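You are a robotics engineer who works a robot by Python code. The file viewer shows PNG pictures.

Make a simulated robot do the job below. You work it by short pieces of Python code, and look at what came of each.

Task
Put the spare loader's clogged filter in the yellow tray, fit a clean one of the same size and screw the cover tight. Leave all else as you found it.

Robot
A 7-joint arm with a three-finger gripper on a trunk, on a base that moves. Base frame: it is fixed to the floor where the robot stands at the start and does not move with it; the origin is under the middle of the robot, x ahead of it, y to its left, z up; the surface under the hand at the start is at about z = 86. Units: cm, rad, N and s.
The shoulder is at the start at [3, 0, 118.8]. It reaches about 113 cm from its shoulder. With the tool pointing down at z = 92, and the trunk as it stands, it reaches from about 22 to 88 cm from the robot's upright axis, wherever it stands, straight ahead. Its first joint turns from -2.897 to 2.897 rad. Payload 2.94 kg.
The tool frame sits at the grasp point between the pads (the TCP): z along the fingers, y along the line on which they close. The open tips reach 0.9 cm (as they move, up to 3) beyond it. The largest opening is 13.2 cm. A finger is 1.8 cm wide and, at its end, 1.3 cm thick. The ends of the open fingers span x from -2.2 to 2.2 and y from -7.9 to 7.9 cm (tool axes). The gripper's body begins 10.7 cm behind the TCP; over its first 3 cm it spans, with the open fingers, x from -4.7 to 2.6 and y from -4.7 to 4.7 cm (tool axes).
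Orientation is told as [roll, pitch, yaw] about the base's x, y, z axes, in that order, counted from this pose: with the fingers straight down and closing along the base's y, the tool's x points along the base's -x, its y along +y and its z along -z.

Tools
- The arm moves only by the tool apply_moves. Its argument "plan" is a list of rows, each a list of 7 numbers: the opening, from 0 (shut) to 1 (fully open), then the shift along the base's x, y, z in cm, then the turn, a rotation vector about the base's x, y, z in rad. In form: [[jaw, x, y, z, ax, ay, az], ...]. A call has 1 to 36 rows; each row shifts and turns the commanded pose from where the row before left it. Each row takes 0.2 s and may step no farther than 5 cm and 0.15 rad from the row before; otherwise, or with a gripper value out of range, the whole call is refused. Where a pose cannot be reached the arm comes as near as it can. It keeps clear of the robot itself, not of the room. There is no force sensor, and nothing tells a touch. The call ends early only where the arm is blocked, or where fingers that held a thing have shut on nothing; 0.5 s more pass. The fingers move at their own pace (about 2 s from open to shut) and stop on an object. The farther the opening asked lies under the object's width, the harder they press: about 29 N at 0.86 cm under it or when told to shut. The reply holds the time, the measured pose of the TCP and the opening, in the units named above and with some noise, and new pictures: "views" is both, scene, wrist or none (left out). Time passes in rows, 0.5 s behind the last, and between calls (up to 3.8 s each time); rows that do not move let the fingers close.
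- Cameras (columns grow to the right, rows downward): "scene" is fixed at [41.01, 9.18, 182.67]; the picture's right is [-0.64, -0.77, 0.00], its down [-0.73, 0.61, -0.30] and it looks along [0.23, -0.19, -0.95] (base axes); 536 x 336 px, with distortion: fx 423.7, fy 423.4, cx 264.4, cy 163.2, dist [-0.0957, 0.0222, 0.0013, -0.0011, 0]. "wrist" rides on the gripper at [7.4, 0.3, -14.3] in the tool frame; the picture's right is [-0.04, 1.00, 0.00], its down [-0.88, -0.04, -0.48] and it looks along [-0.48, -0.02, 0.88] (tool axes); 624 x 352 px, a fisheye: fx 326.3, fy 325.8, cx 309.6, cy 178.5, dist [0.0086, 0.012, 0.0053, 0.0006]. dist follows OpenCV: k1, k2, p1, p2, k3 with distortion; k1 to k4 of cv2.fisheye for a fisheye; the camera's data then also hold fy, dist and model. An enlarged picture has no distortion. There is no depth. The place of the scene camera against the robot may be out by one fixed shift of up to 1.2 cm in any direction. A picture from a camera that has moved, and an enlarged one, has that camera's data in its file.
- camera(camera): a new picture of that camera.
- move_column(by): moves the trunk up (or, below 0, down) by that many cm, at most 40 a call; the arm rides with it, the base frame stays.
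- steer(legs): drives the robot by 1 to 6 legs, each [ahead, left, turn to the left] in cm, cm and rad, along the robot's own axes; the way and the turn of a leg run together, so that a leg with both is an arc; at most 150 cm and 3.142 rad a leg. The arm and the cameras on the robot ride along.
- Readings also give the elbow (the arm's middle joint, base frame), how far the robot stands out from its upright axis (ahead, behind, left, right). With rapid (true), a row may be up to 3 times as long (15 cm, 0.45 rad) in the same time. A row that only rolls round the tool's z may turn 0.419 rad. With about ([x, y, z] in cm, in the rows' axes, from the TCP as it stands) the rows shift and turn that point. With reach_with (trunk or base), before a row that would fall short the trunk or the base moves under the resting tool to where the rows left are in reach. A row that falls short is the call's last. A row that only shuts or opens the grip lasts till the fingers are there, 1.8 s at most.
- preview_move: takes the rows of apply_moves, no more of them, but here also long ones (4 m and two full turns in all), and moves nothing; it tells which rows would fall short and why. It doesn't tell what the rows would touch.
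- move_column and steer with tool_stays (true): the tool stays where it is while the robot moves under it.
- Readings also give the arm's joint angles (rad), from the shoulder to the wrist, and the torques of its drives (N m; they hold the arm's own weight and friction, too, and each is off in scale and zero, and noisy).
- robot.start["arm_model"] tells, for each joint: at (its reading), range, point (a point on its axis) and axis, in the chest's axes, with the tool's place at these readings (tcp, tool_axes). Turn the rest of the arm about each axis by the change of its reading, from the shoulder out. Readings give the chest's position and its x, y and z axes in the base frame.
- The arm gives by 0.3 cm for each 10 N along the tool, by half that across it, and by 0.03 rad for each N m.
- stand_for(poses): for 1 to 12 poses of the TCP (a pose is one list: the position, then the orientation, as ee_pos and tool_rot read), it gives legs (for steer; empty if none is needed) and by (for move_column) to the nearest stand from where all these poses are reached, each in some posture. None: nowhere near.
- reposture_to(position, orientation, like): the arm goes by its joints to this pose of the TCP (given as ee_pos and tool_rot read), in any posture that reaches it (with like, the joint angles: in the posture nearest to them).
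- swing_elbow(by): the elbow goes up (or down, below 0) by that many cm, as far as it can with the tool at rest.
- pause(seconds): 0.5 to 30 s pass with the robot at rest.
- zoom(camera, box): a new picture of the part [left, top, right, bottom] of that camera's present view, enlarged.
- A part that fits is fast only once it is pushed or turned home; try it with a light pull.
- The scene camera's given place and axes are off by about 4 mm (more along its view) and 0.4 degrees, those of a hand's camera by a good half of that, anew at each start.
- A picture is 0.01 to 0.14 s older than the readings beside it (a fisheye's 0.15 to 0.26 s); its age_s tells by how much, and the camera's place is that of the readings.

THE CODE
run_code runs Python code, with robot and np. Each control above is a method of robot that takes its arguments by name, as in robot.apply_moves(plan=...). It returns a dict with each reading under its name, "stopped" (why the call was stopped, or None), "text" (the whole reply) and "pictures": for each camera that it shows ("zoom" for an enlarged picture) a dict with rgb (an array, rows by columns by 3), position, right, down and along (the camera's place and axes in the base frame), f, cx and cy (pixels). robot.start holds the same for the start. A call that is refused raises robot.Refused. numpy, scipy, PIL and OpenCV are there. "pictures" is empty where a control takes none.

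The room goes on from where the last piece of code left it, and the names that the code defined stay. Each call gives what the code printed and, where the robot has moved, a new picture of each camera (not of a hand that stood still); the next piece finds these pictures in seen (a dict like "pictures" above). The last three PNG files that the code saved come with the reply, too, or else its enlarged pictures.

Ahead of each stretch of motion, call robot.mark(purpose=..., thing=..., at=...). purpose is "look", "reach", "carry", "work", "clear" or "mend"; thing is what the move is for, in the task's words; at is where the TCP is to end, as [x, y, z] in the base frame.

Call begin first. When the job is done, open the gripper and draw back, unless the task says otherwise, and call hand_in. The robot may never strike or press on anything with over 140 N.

Request:
begin()

```text
The code runs in /workdir/runs/start0.
time_s: 0.0
ee_pos: [39.48, -30.42, 116.02]
tool_rot: [0.0, 0.003, 0.0]
finger_gap: 13.17
joint angles: [0.698, -0.103, 0.463, 1.742, 0.002, 1.038, -0.7]
joint torques: [-0.88, -13.99, -18.74, -13.18, 0.38, 0.16, 0.15]
elbow: [10.34, -6.08, 160.47]
trunk travel left (down, up): [-25.1, 28.9]
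robot x, y, heading: [-0.2, -0.37, -0.0]
stands out: [45.9, 27.0, 27.2, 39.3]
chest position: [0.38, -0.03, 118.72]
chest axes: [[1.0, 0.0, -0.0027], [0.0, 1.0, 0.0009], [0.0027, -0.0009, 1.0]]
at 0 s; pictures: scene, wrist
```

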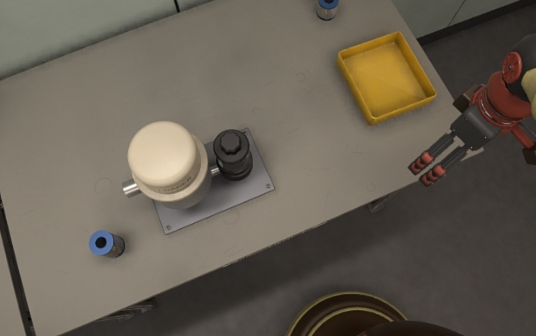

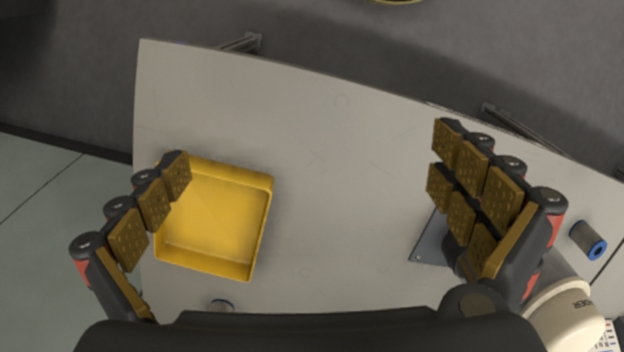

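```python
print(robot.start.keys())
print(robot.start['text'])
print(robot.start['arm_model'])
from PIL import Image
def save(p,name,s=1):
    im=Image.fromarray(np.asarray(p['rgb']).astype('uint8'))
    if s!=1: im=im.resize((int(im.width*s),int(im.height*s)),Image.LANCZOS)
    im.save(name)
for k,p in robot.start['pictures'].items():
    print(k,{a:b for a,b in p.items() if a!='rgb'})
save(robot.start['pictures']['scene'],'s.png',2.5)
save(robot.start['pictures']['wrist'],'w.png',2)
z=robot.zoom(camera='scene',box=[110,100,290,250])
save(z['pictures']['zoom'],'z.png',2)
print({a:b for a,b in z['pictures']['zoom'].items() if a!='rgb'}, z['pictures']['zoom']['rgb'].shape)
```

```text
dict_keys(['stopped', 'text', 'time_s', 'ee_pos', 'tool_rot', 'finger_gap', 'joint angles', 'joint torques', 'elbow', 'trunk travel left (down, up)', 'robot x, y, heading', 'stands out', 'chest position', 'chest axes', 'pictures', 'arm_model'])
time_s: 0.0
ee_pos: [39.48, -30.42, 116.02]
tool_rot: [0.0, 0.003, 0.0]
finger_gap: 13.17
joint angles: [0.698, -0.103, 0.463, 1.742, 0.002, 1.038, -0.7]
joint torques: [-0.88, -13.99, -18.74, -13.18, 0.38, 0.16, 0.15]
elbow: [10.34, -6.08, 160.47]
trunk travel left (down, up): [-25.1, 28.9]
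robot x, y, heading: [-0.2, -0.37, -0.0]
stands out: [45.9, 27.0, 27.2, 39.3]
chest position: [0.38, -0.03, 118.72]
chest axes: [[1.0, 0.0, -0.0027], [0.0, 1.0, 0.0009], [0.0027, -0.0009, 1.0]]
{'at': [0.699, -0.10228, 0.46304, 1.74166, 0.00122, 1.03777, -0.69953], 'range': [[-2.86234, 2.86234], [-1.46608, 2.05949], [-0.45379, 1.65806], [0.03491, 2.56563], [-2.86234, 2.86234], [-2.00713, 2.00713], [-3.00197, 3.00197]], 'point': [[2.73, 0.09, -17.69], [2.68, 0.11, 0.11], [0.87, 1.59, 22.35], [9.84, -5.97, 41.84], [20.18, -14.65, 38.76], [38.74, -30.23, 24.59], [38.77, -30.24, 17.59]], 'axis': [[0.0027, -0.0009, -1.0], [0.6434, 0.7655, 0.0011], [0.6434, 0.7655, 0.0011], [0.6434, 0.7655, 0.0011], [0.6612, -0.555, -0.5047], [0.6439, 0.7651, 0.0021], [0.0043, -0.0009, -1.0]], 'slides': [False, False, False, False, False, False, False], 'tcp': [38.85, -30.26, -2.21], 'tool_axes': [[-1.0, 0.0, -0.0043], [0.0, 1.0, -0.0009], [0.0043, -0.0009, -1.0]]}
scene {'position': array([ 41.01,   9.18, 182.67]), 'right': array([-0.6411, -0.7674,  0.    ]), 'down': array([-0.7321,  0.6116, -0.3   ]), 'along': array([ 0.2302, -0.1923, -0.9539]), 'f': 423.7, 'cx': 264.4, 'cy': 163.2, 'fy': 423.4, 'dist': array([-0.0957,  0.0222,  0.0013, -0.0011,  0.    ]), 'model': 'radial', 'age_s': 0.03}
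wrist {'position': array([ 32.1 , -30.2 , 130.45]), 'right': array([0.0437, 0.9991, 0.0013]), 'down': array([ 0.8798, -0.0391,  0.4737]), 'along': array([ 0.4733, -0.0195, -0.8806]), 'f': 326.3, 'cx': 309.6, 'cy': 178.5, 'fy': 325.8, 'dist': array([0.0086, 0.012 , 0.0053, 0.0006]), 'model': 'fisheye', 'age_s': 0.178}
{'position': array([ 41.01,   9.18, 182.67]), 'right': array([-0.6411, -0.7674,  0.    ]), 'down': array([-0.7321,  0.6116, -0.3   ]), 'along': array([ 0.2302, -0.1923, -0.9539]), 'f': 923.2, 'cx': 410.5, 'cy': 139.9, 'age_s': 0.03} (332, 536, 3)
at 0 s; pictures: s.png, w.png, z.png
```

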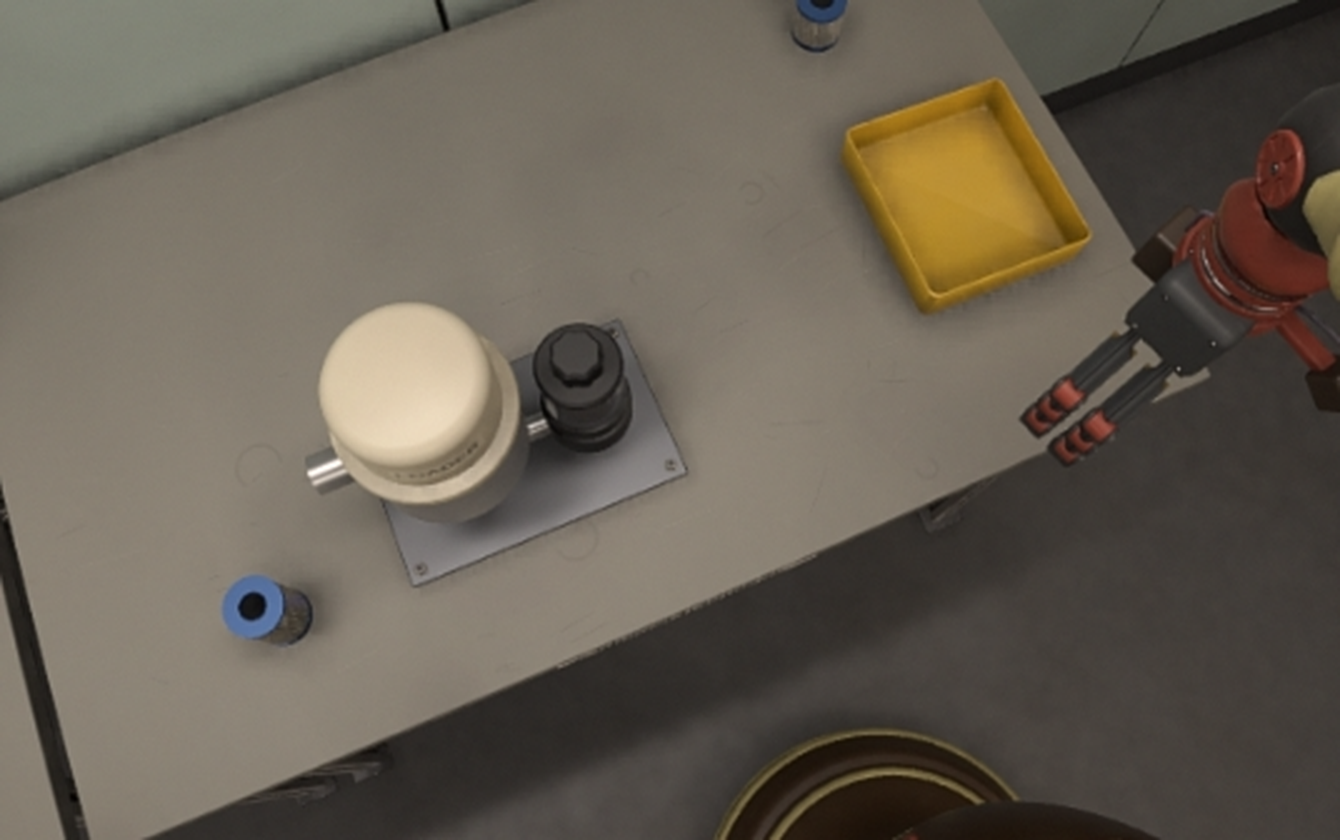

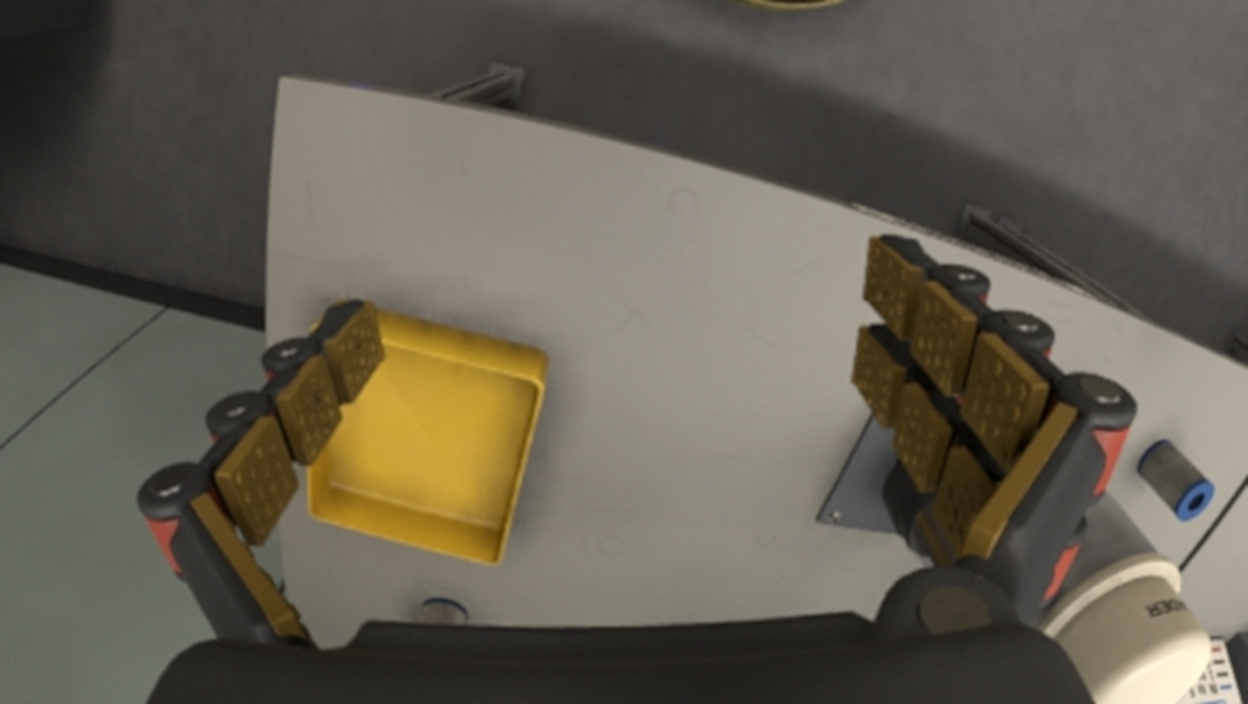

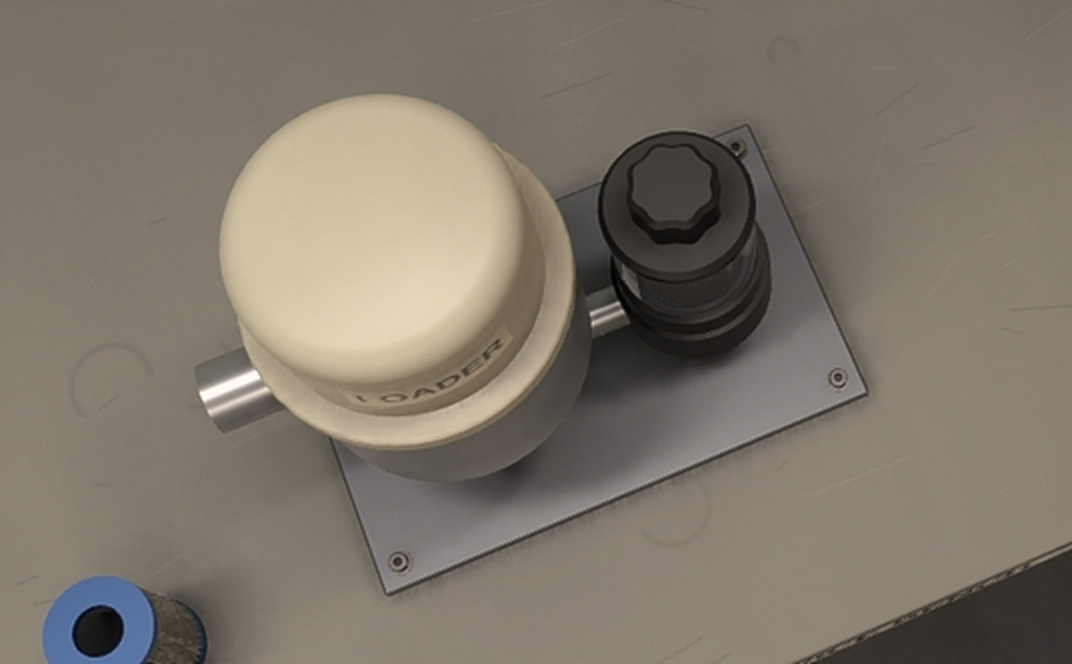

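```python
Z={}
def zm(cam,box,name,s=2):
    p=robot.zoom(camera=cam,box=box)['pictures']['zoom']; Z[name]=p; save(p,name+'.png',s); return p
zm('scene',[195,120,275,190],'zh')
zm('scene',[75,220,145,268],'za')
zm('scene',[295,0,365,40],'zb');
```

```text
at 0 s; pictures: zh.png, za.png, zb.png
```

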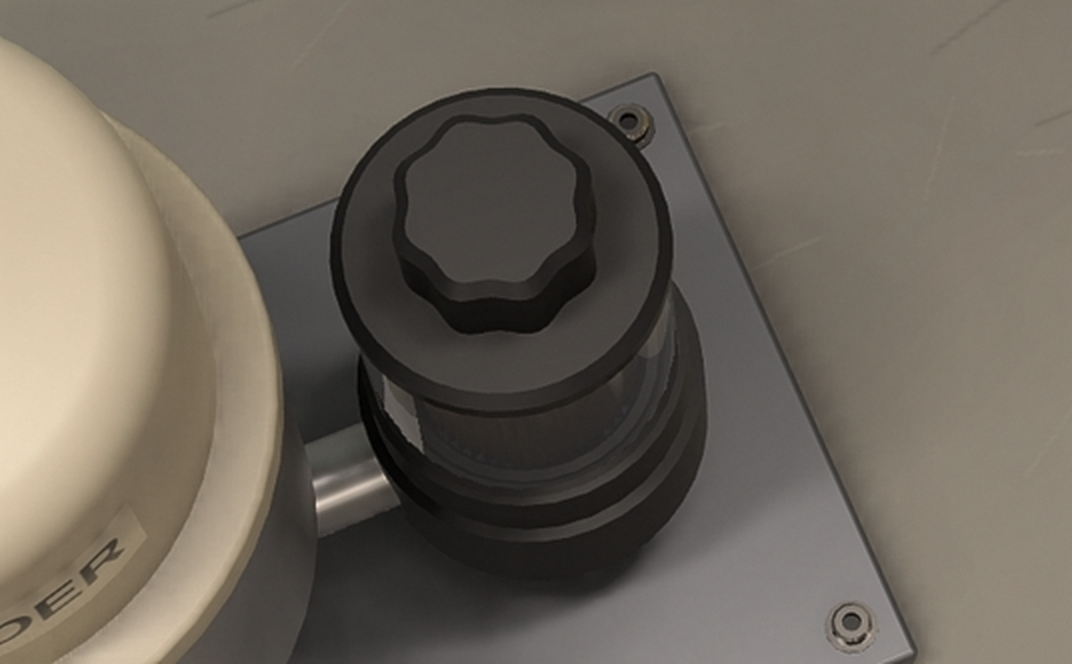

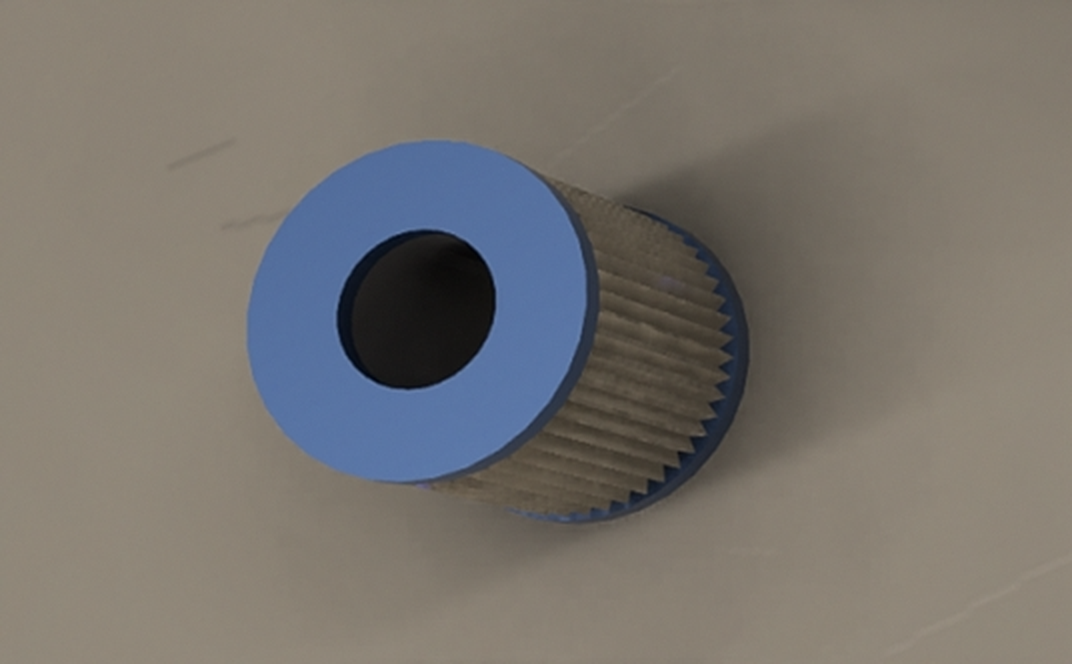

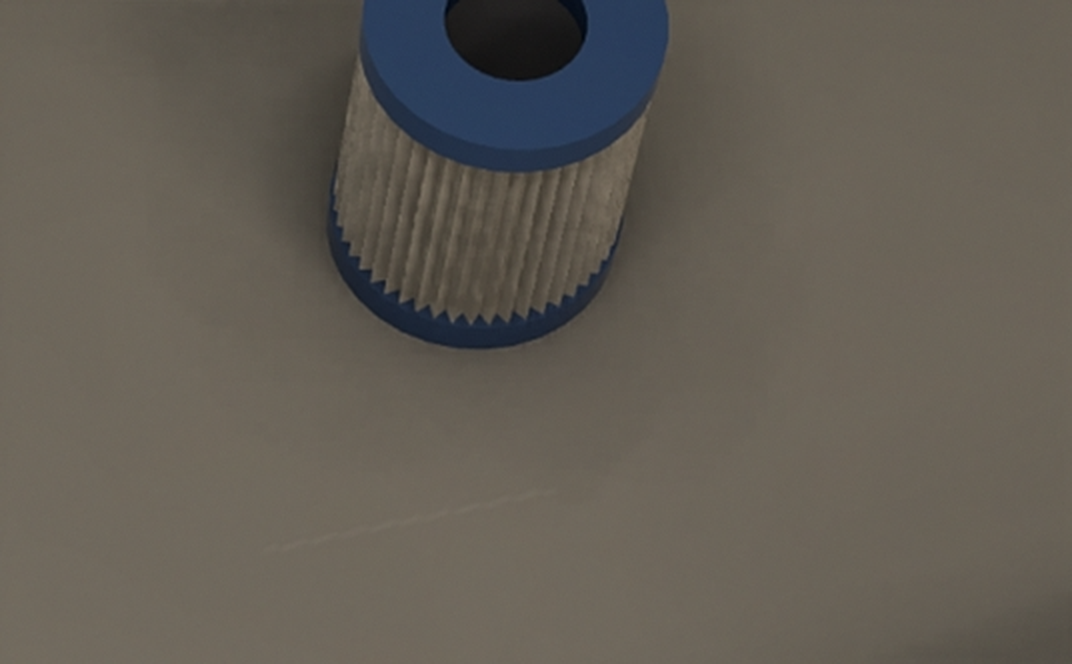

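```python
zm('wrist',[550,205,624,275],'wa')
zm('wrist',[185,280,265,330],'wb')
zm('wrist',[520,260,624,352],'wc');
```

```text
at 0 s; pictures: wa.png, wb.png, wc.png
```

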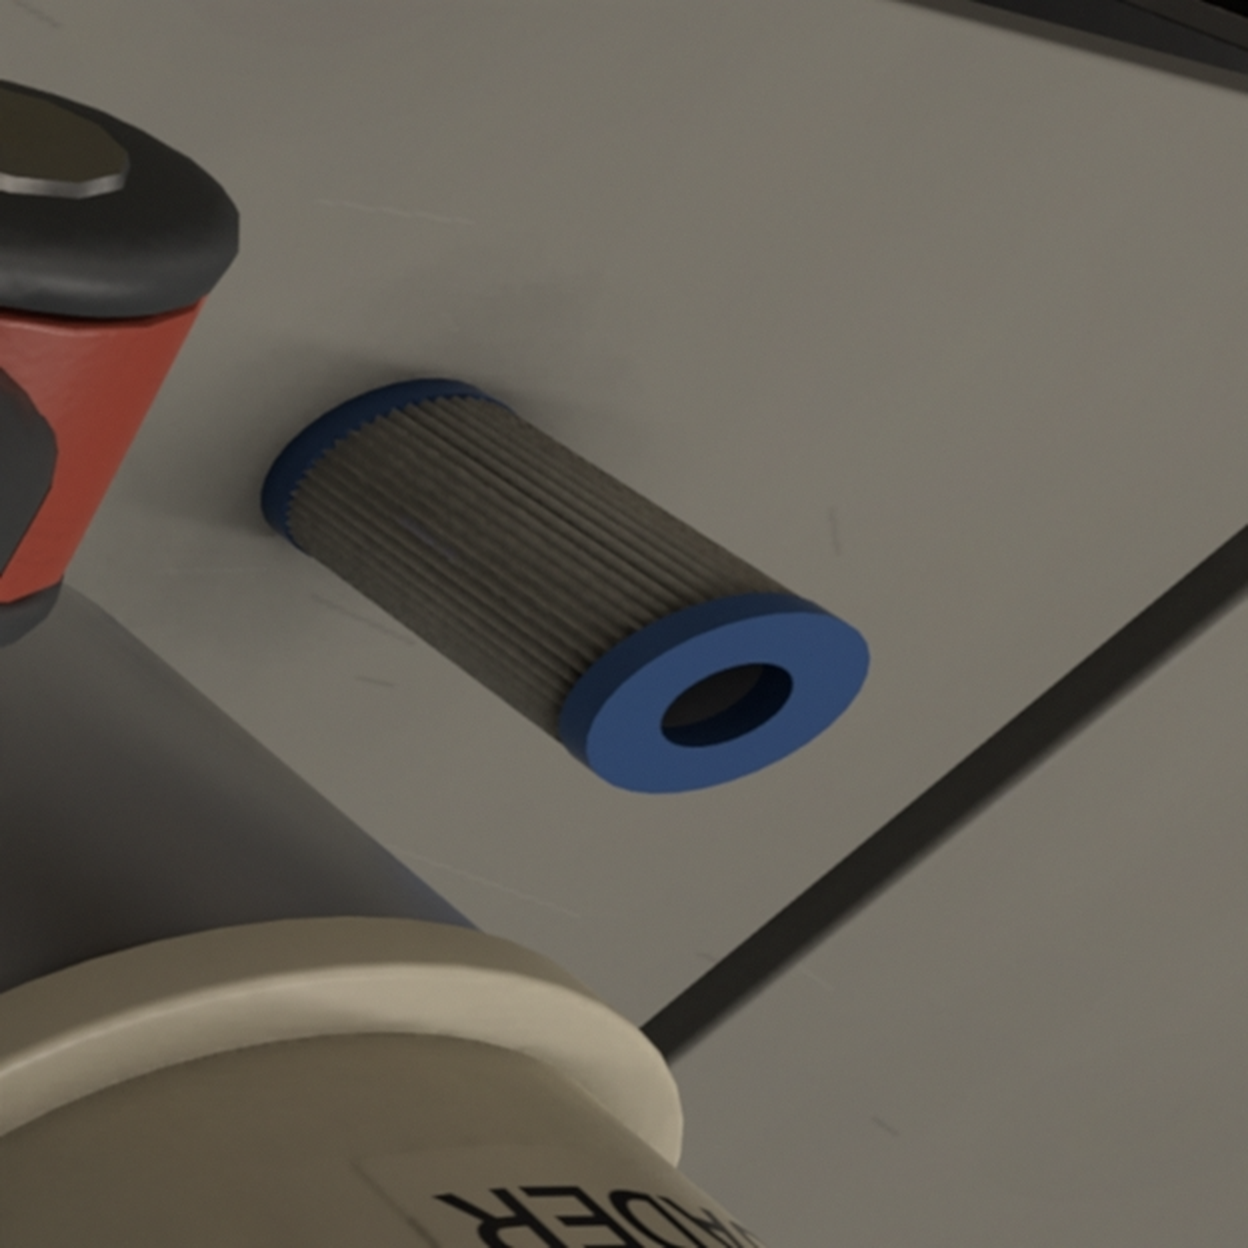

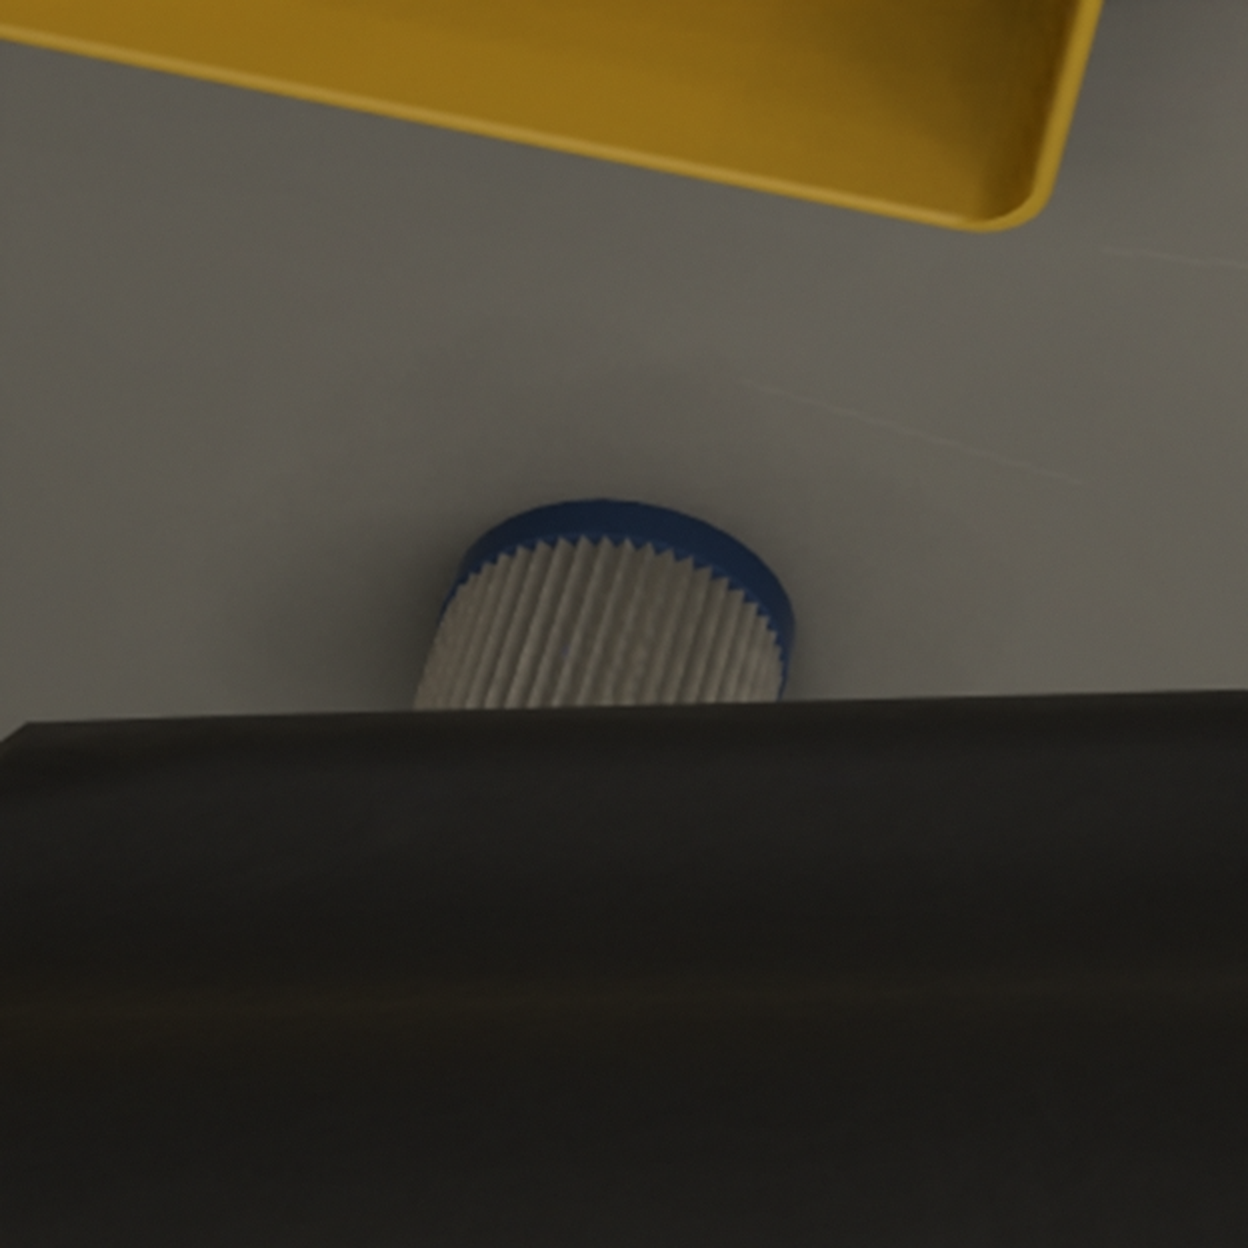

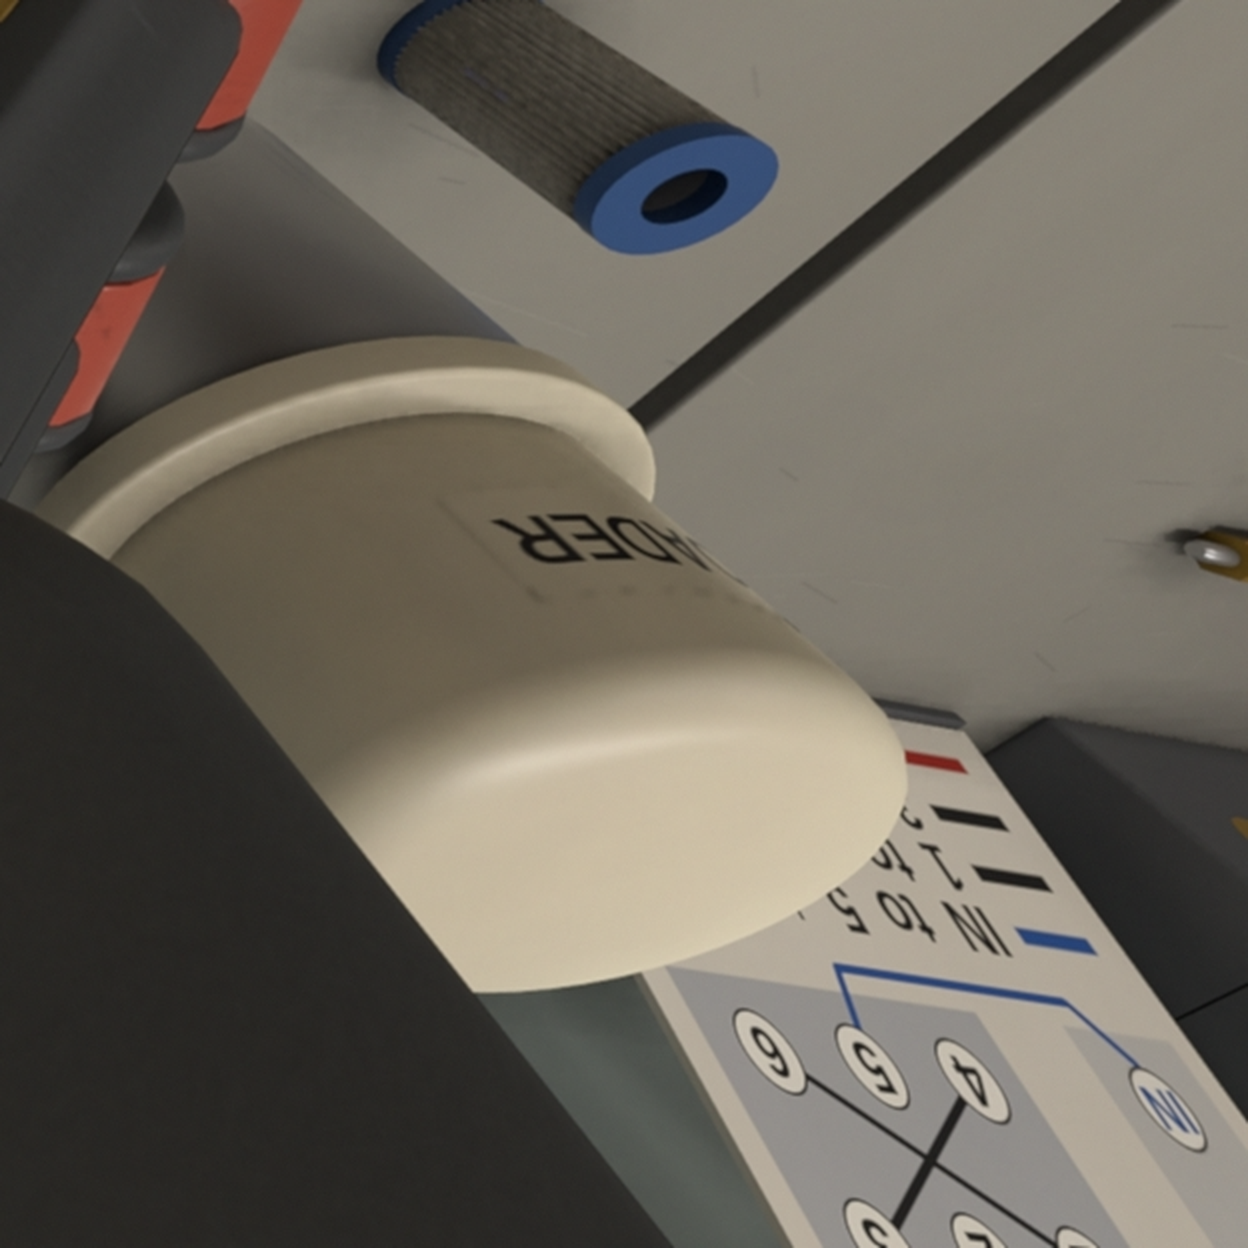

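```python
import cv2
from scipy.spatial.transform import Rotation as Rot
def ray(p,u,v):
    fx=p['f'];fy=p.get('fy',fx)
    K=np.array([[fx,0,p['cx']],[0,fy,p['cy']],[0,0,1.]])
    pt=np.array([[[u,v]]],float)
    if p.get('model')=='fisheye': x,y=cv2.fisheye.undistortPoints(pt,K,np.array(p['dist'],float))[0,0]
    elif p.get('model')=='radial': x,y=cv2.undistortPoints(pt,K,np.array(p['dist'],float))[0,0]
    else: x,y=(u-p['cx'])/fx,(v-p['cy'])/fy
    d=x*p['right']+y*p['down']+p['along']
    return np.array(p['position'],float),d/np.linalg.norm(d)
def onz(p,u,v,z):
    o,d=ray(p,u,v); return o+d*(z-o[2])/d[2]
def proj(p,X):
    X=np.atleast_2d(np.array(X,float))-p['position']
    c=np.stack([X@p['right'],X@p['down'],X@p['along']],1)
    fx=p['f'];fy=p.get('fy',fx)
    if p.get('model')=='fisheye':
        r=np.hypot(c[:,0],c[:,1]);th=np.arctan2(r,c[:,2]);k=p['dist']
        td=th*(1+k[0]*th**2+k[1]*th**4+k[2]*th**6+k[3]*th**8)
        x=td*c[:,0]/np.maximum(r,1e-9);y=td*c[:,1]/np.maximum(r,1e-9)
    else:
        x=c[:,0]/c[:,2];y=c[:,1]/c[:,2]
        if p.get('model')=='radial':
            k1,k2,p1,p2,k3=p['dist'];r2=x*x+y*y;g=1+k1*r2+k2*r2**2+k3*r2**3
            x,y=x*g+2*p1*x*y+p2*(r2+2*x*x),y*g+p1*(r2+2*y*y)+2*p2*x*y
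    return np.stack([fx*x+p['cx'],fy*y+p['cy']],1)
def tri(rs):
    A=np.zeros((3,3));b=np.zeros(3)
    for o,d in rs:
        M=np.eye(3)-np.outer(d,d);A+=M;b+=M@o
    X=np.linalg.solve(A,b)
    return X,[float(np.linalg.norm(np.cross(X-o,d))) for o,d in rs]
def ortho(p,z,xr,yr,s=6):
    xs=np.arange(xr[1],xr[0],-1/s);ys=np.arange(yr[1],yr[0],-1/s)
    Y,X=np.meshgrid(ys,xs)
    uv=proj(p,np.stack([X.ravel(),Y.ravel(),np.full(X.size,z)],1)).astype('float32')
    im=cv2.remap(np.asarray(p['rgb']).astype('uint8'),uv[:,0].reshape(X.shape),uv[:,1].reshape(X.shape),cv2.INTER_CUBIC)
    for x in range(int(np.ceil(xr[0]/10))*10,int(xr[1]),10):
        r=int((xr[1]-x)*s);cv2.line(im,(0,r),(15,r),(255,255,0),1);cv2.putText(im,str(x),(16,r+4),0,0.4,(255,255,0))
    for y in range(int(np.ceil(yr[0]/10))*10,int(yr[1]),10):
        c=int((yr[1]-y)*s);cv2.line(im,(c,0),(c,15),(255,255,0),1);cv2.putText(im,str(y),(c-10,28),0,0.4,(255,255,0))
    return im
S0=robot.start['pictures']['scene'];W0=robot.start['pictures']['wrist']
Image.fromarray(ortho(S0,86,(0,130),(-90,80))).save('o1.png')
Image.fromarray(ortho(W0,86,(0,130),(-90,80))).save('o2.png')
np.set_printoptions(precision=2,suppress=True)
print('A top',tri([ray(Z['za'],417/2,310/2),ray(Z['wa'],728/2,703/2)]))
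print('plate bolt',tri([ray(Z['zh'],629/2,121/2),ray(W0,834/2,516/2)]))
print('tray corner',tri([ray(S0,846/2.5,132/2.5),ray(W0,498/2,562/2)]))
print('tray corner',tri([ray(S0,933/2.5,295/2.5),ray(W0,543/2,383/2)]))
print('ring',tri([ray(S0,752/2.5,192/2.5),ray(W0,611/2,545/2)]))
print('ring',tri([ray(S0,927/2.5,467/2.5),ray(W0,683/2,200/2)]))
zm('scene',[0,0,300,200],'zc');
```

```text
A top (array([71.42, 28.79, 93.73]), [0.3476554166997604, 0.3476554166997916])
plate bolt (array([ 73.41, -11.66,  86.52]), [0.17399084487388816, 0.17399084487390246])
tray corner (array([ 73.82, -42.63,  90.24]), [0.12513795373768005, 0.12513795373766626])
tray corner (array([ 55.35, -36.55,  90.57]), [0.06622249899652244, 0.06622249899651222])
ring (array([ 76.47, -32.76,  85.56]), [0.13862011561958298, 0.1386201156195595])
ring (array([ 43.79, -26.11,  85.5 ]), [0.08000756381634522, 0.08000756381635273])
at 0 s; pictures: o1.png, o2.png, zc.png
```

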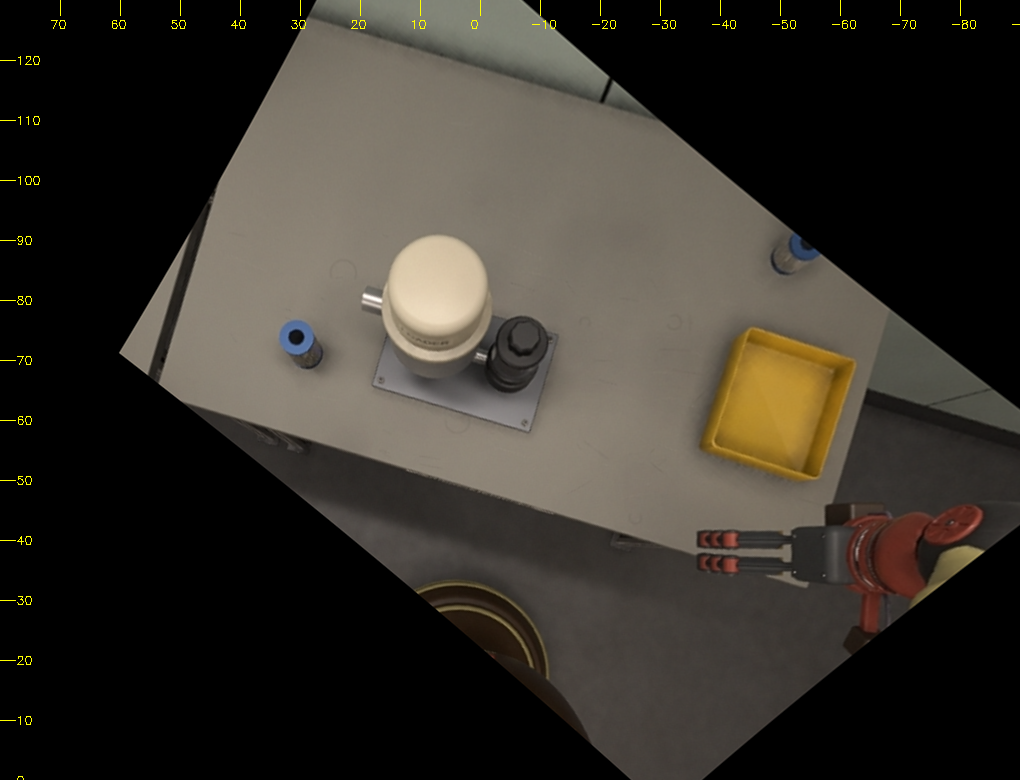

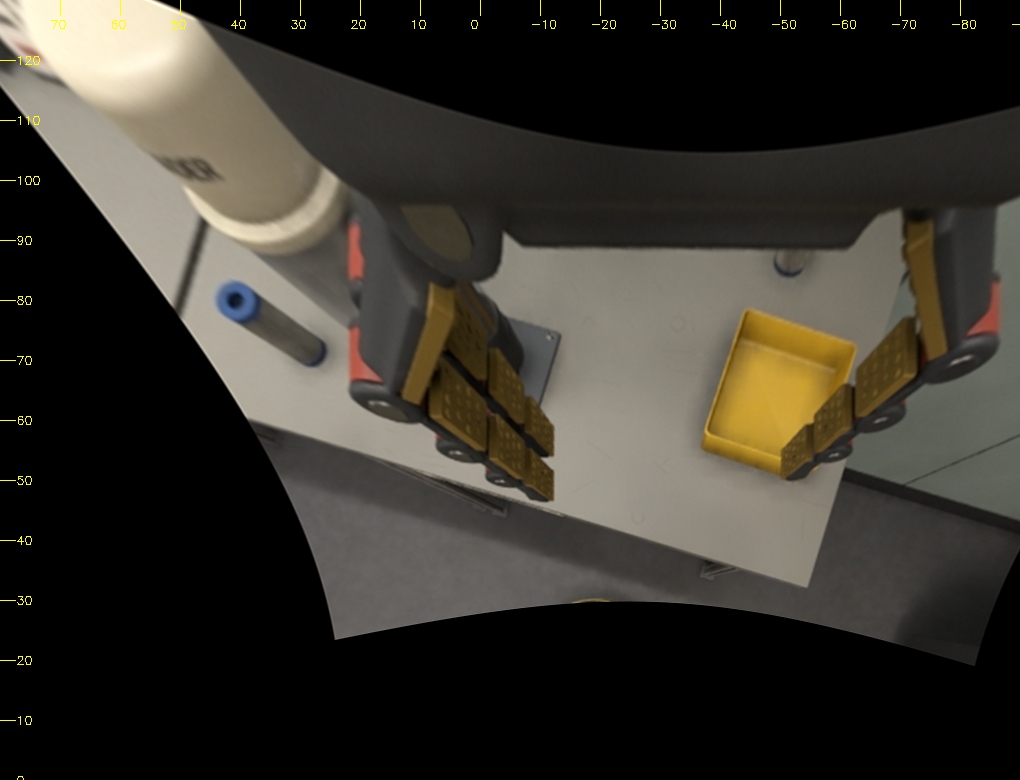

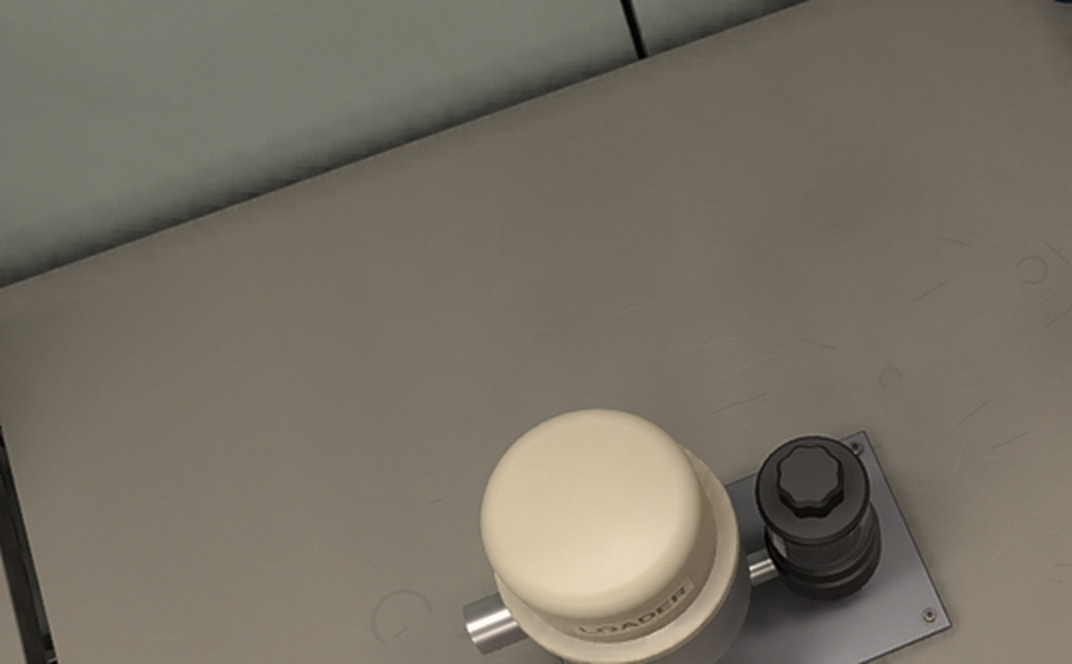

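```python
print(onz(Z['zc'],1065/2,0,85.6), onz(Z['zb'],478/2,230/2,85.6))
zm('scene',[230,0,400,60],'zd');
zm('scene',[0,0,536,336],'ze');
zm('scene',[0,40,100,336],'zf');
```

```text
[ 94.25 -52.06  85.6 ] [ 86.72 -51.25  85.6 ]
at 0 s; pictures: zd.png, ze.png, zf.png
```

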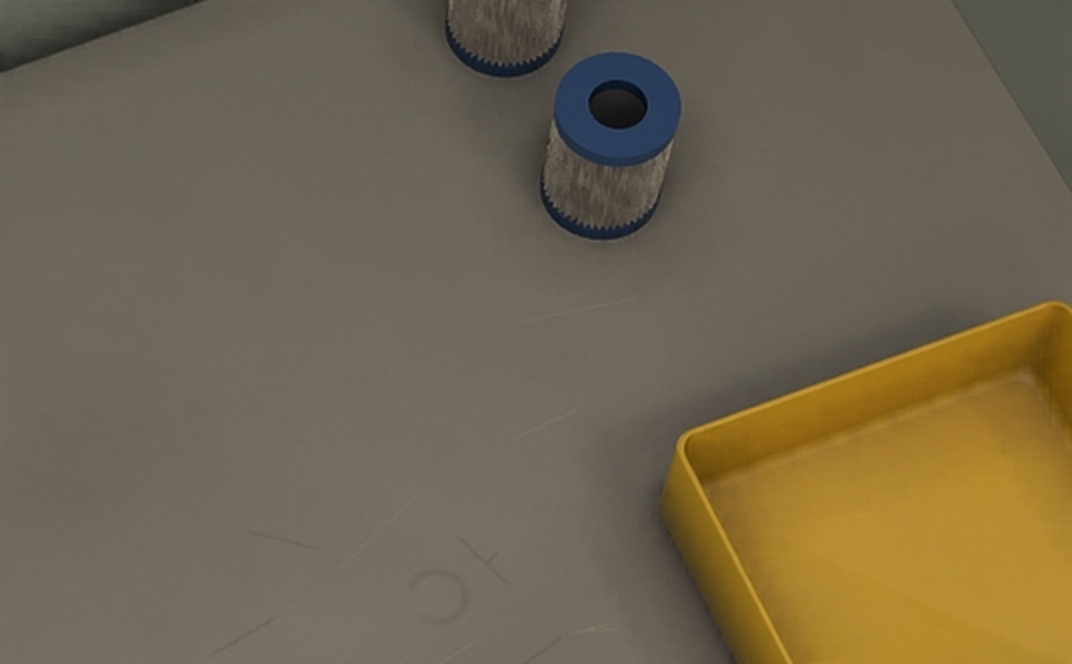

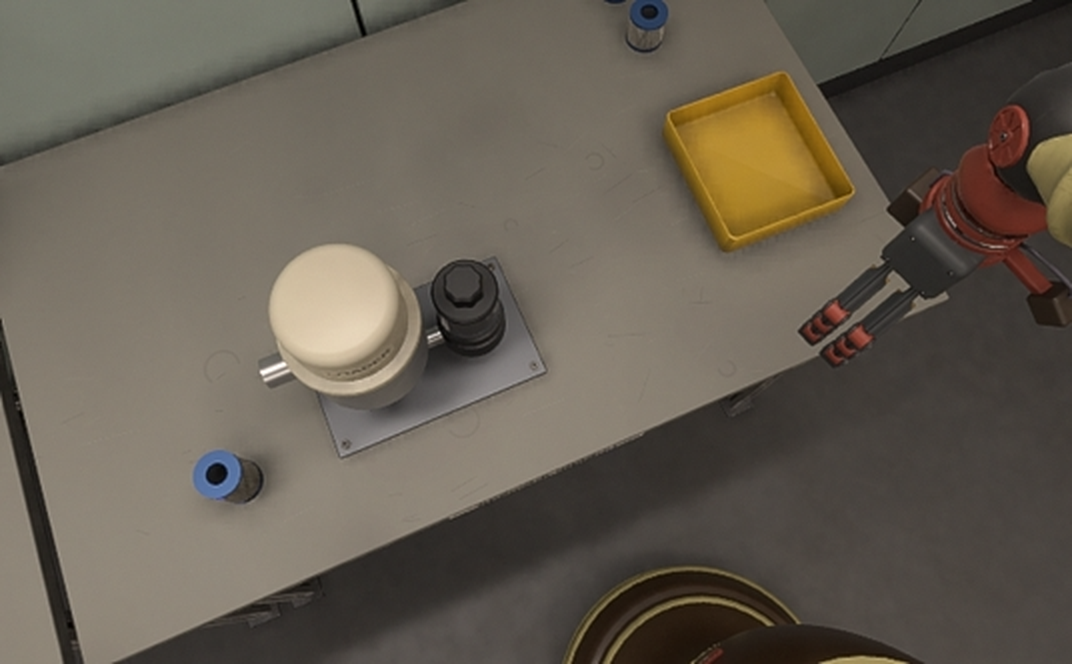

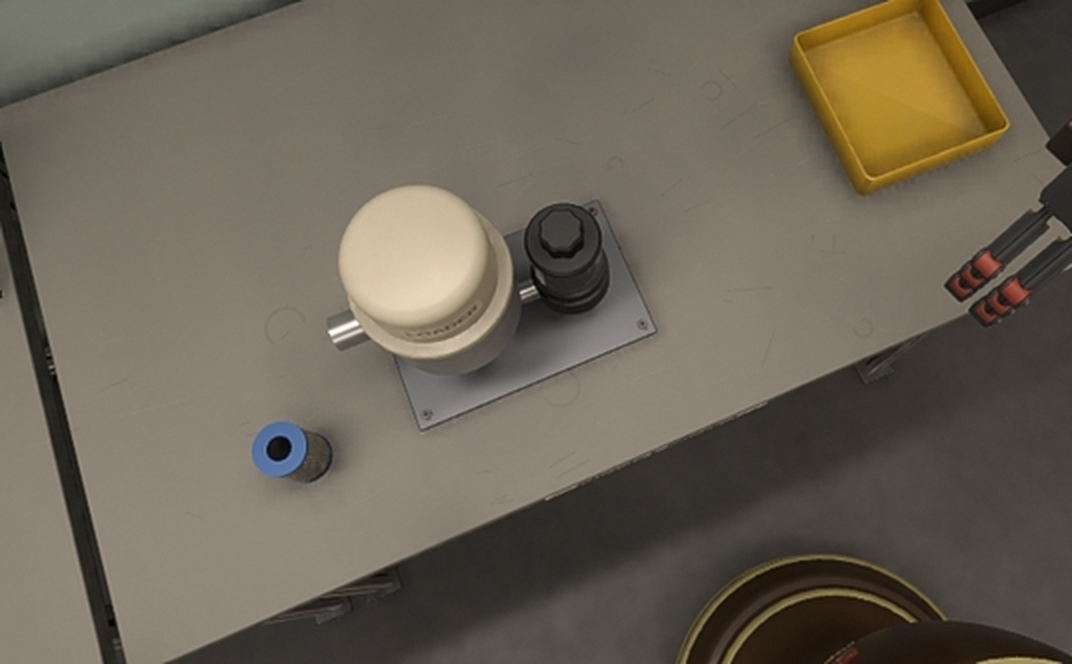

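```python
zm('scene',[265,0,375,10],'zg');
zm('scene',[0,20,20,160],'zi');
p=zm('scene',[215,150,255,182],'zj');
a=np.clip((np.asarray(p['rgb'])/255.)**0.7*255*1.6,0,255).astype('uint8');Image.fromarray(a).resize((1072,664),Image.LANCZOS).save('zj.png')
```

```text
at 0 s; pictures: zg.png, zi.png, zj.png
```

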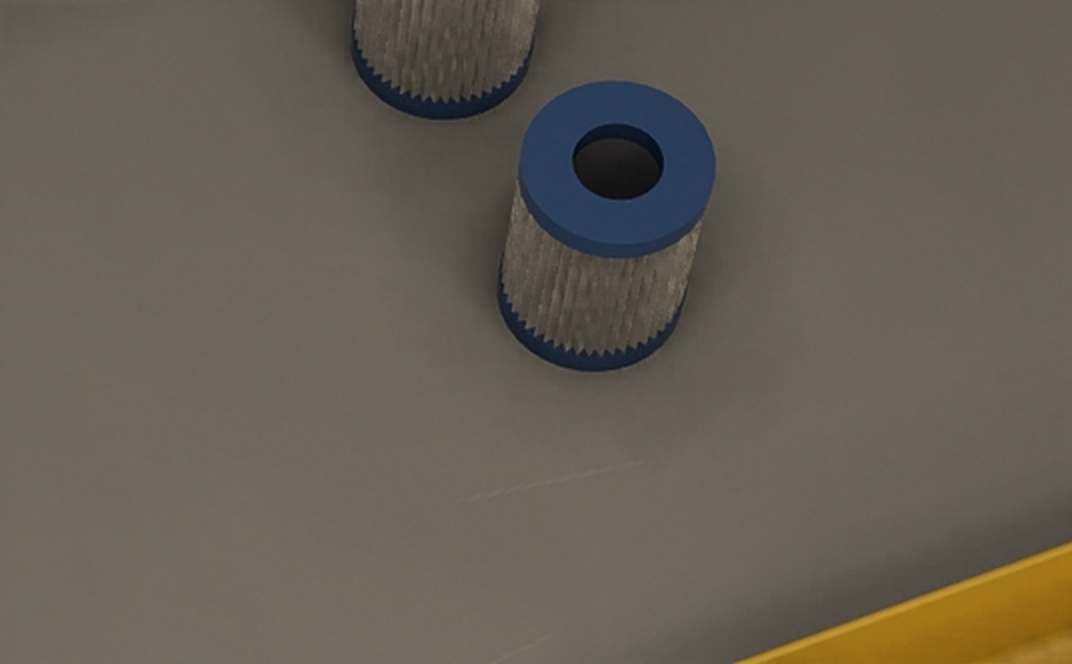

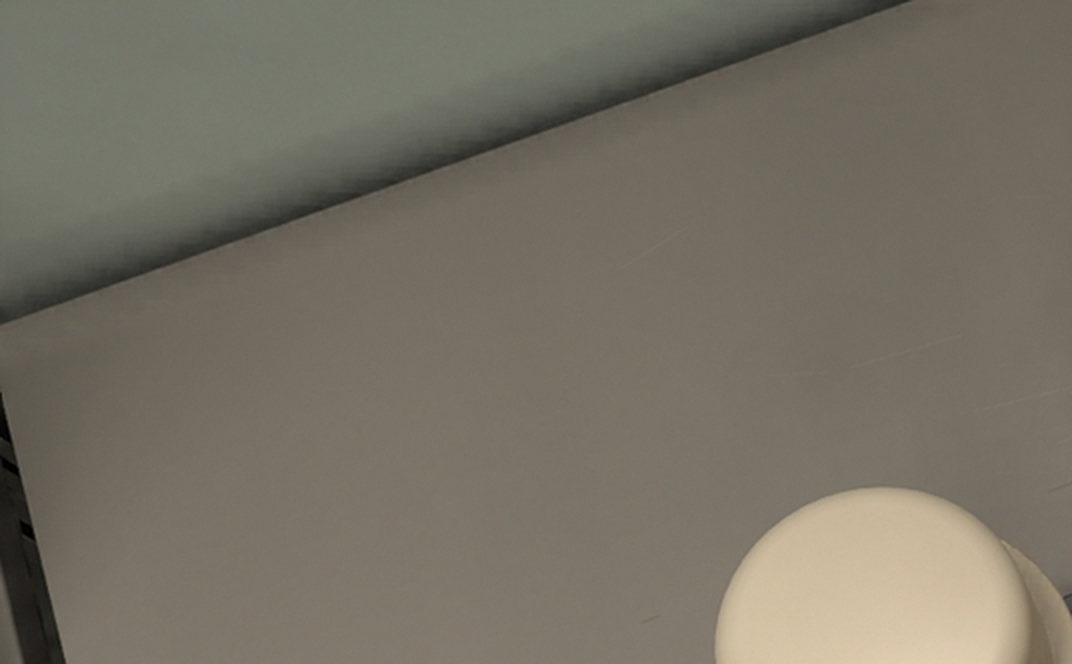

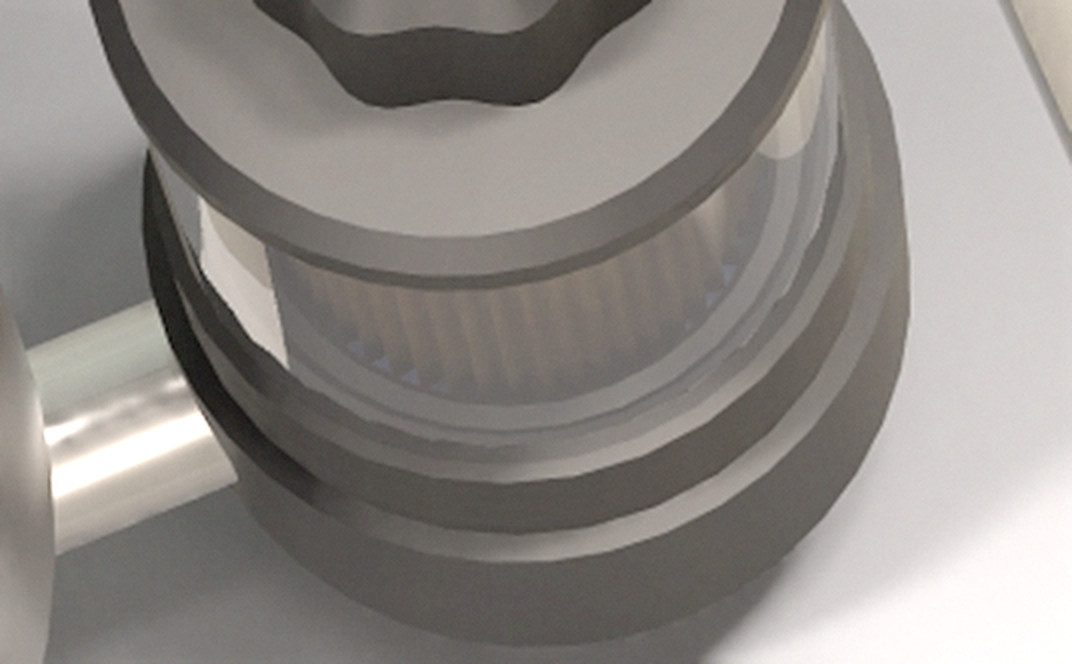

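```python
zm('wrist',[400,190,540,330],'wd');
z=robot.zoom(camera='scene',box=[110,100,290,250])['pictures']['zoom'];Z['z']=z
for n,(u,v) in dict(c1=(749,125),c2=(867,393),c3=(387,593)).items(): print(n,onz(z,u/2,v/2,86.1))
for h in (98,100,102,104,106):
    print(h,'knob',onz(Z['zh'],492/2,201/2,h),'lid',onz(Z['zh'],501/2,243/2,h-2), 'lid dia',np.linalg.norm(onz(Z['zh'],331/2,245/2,h-2)-onz(Z['zh'],674/2,250/2,h-2)),'knob dia',np.linalg.norm(onz(Z['zh'],393/2,185/2,h)-onz(Z['zh'],594/2,232/2,h)))
for h in (105,110,115,120):
    print(h,'dome',onz(z,374/2,236/2,h),np.linalg.norm(onz(z,220/2,245/2,h-1)-onz(z,530/2,245/2,h-1)))
```

```text
c1 [ 73.93 -13.04  86.1 ]
c2 [57.83 -8.09 86.1 ]
c3 [65.68 18.01 86.1 ]
98 knob [69.89 -5.47 98.  ] lid [69.64 -5.34 96.  ] lid dia 7.88782032776365 knob dia 4.692204307439623
100 knob [ 69.21  -5.13 100.  ] lid [68.98 -5.   98.  ] lid dia 7.705800705569958 knob dia 4.581369199197278
102 knob [ 68.53  -4.78 102.  ] lid [ 68.32  -4.67 100.  ] lid dia 7.523781083376257 knob dia 4.470534090954944
104 knob [ 67.85  -4.44 104.  ] lid [ 67.66  -4.33 102.  ] lid dia 7.341761461182568 knob dia 4.359698982712609
106 knob [ 67.17  -4.09 106.  ] lid [ 67.  -4. 104.] lid dia 7.159741838988876 knob dia 4.248863874470252
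105 dome [ 74.05   7.46 105.  ] 13.928521841161439
110 dome [ 71.92   7.57 110.  ] 13.04327194659163
115 dome [ 69.8    7.68 115.  ] 12.15802205202181
120 dome [ 67.67   7.79 120.  ] 11.272772157451993
at 0 s; pictures: wd.png
```

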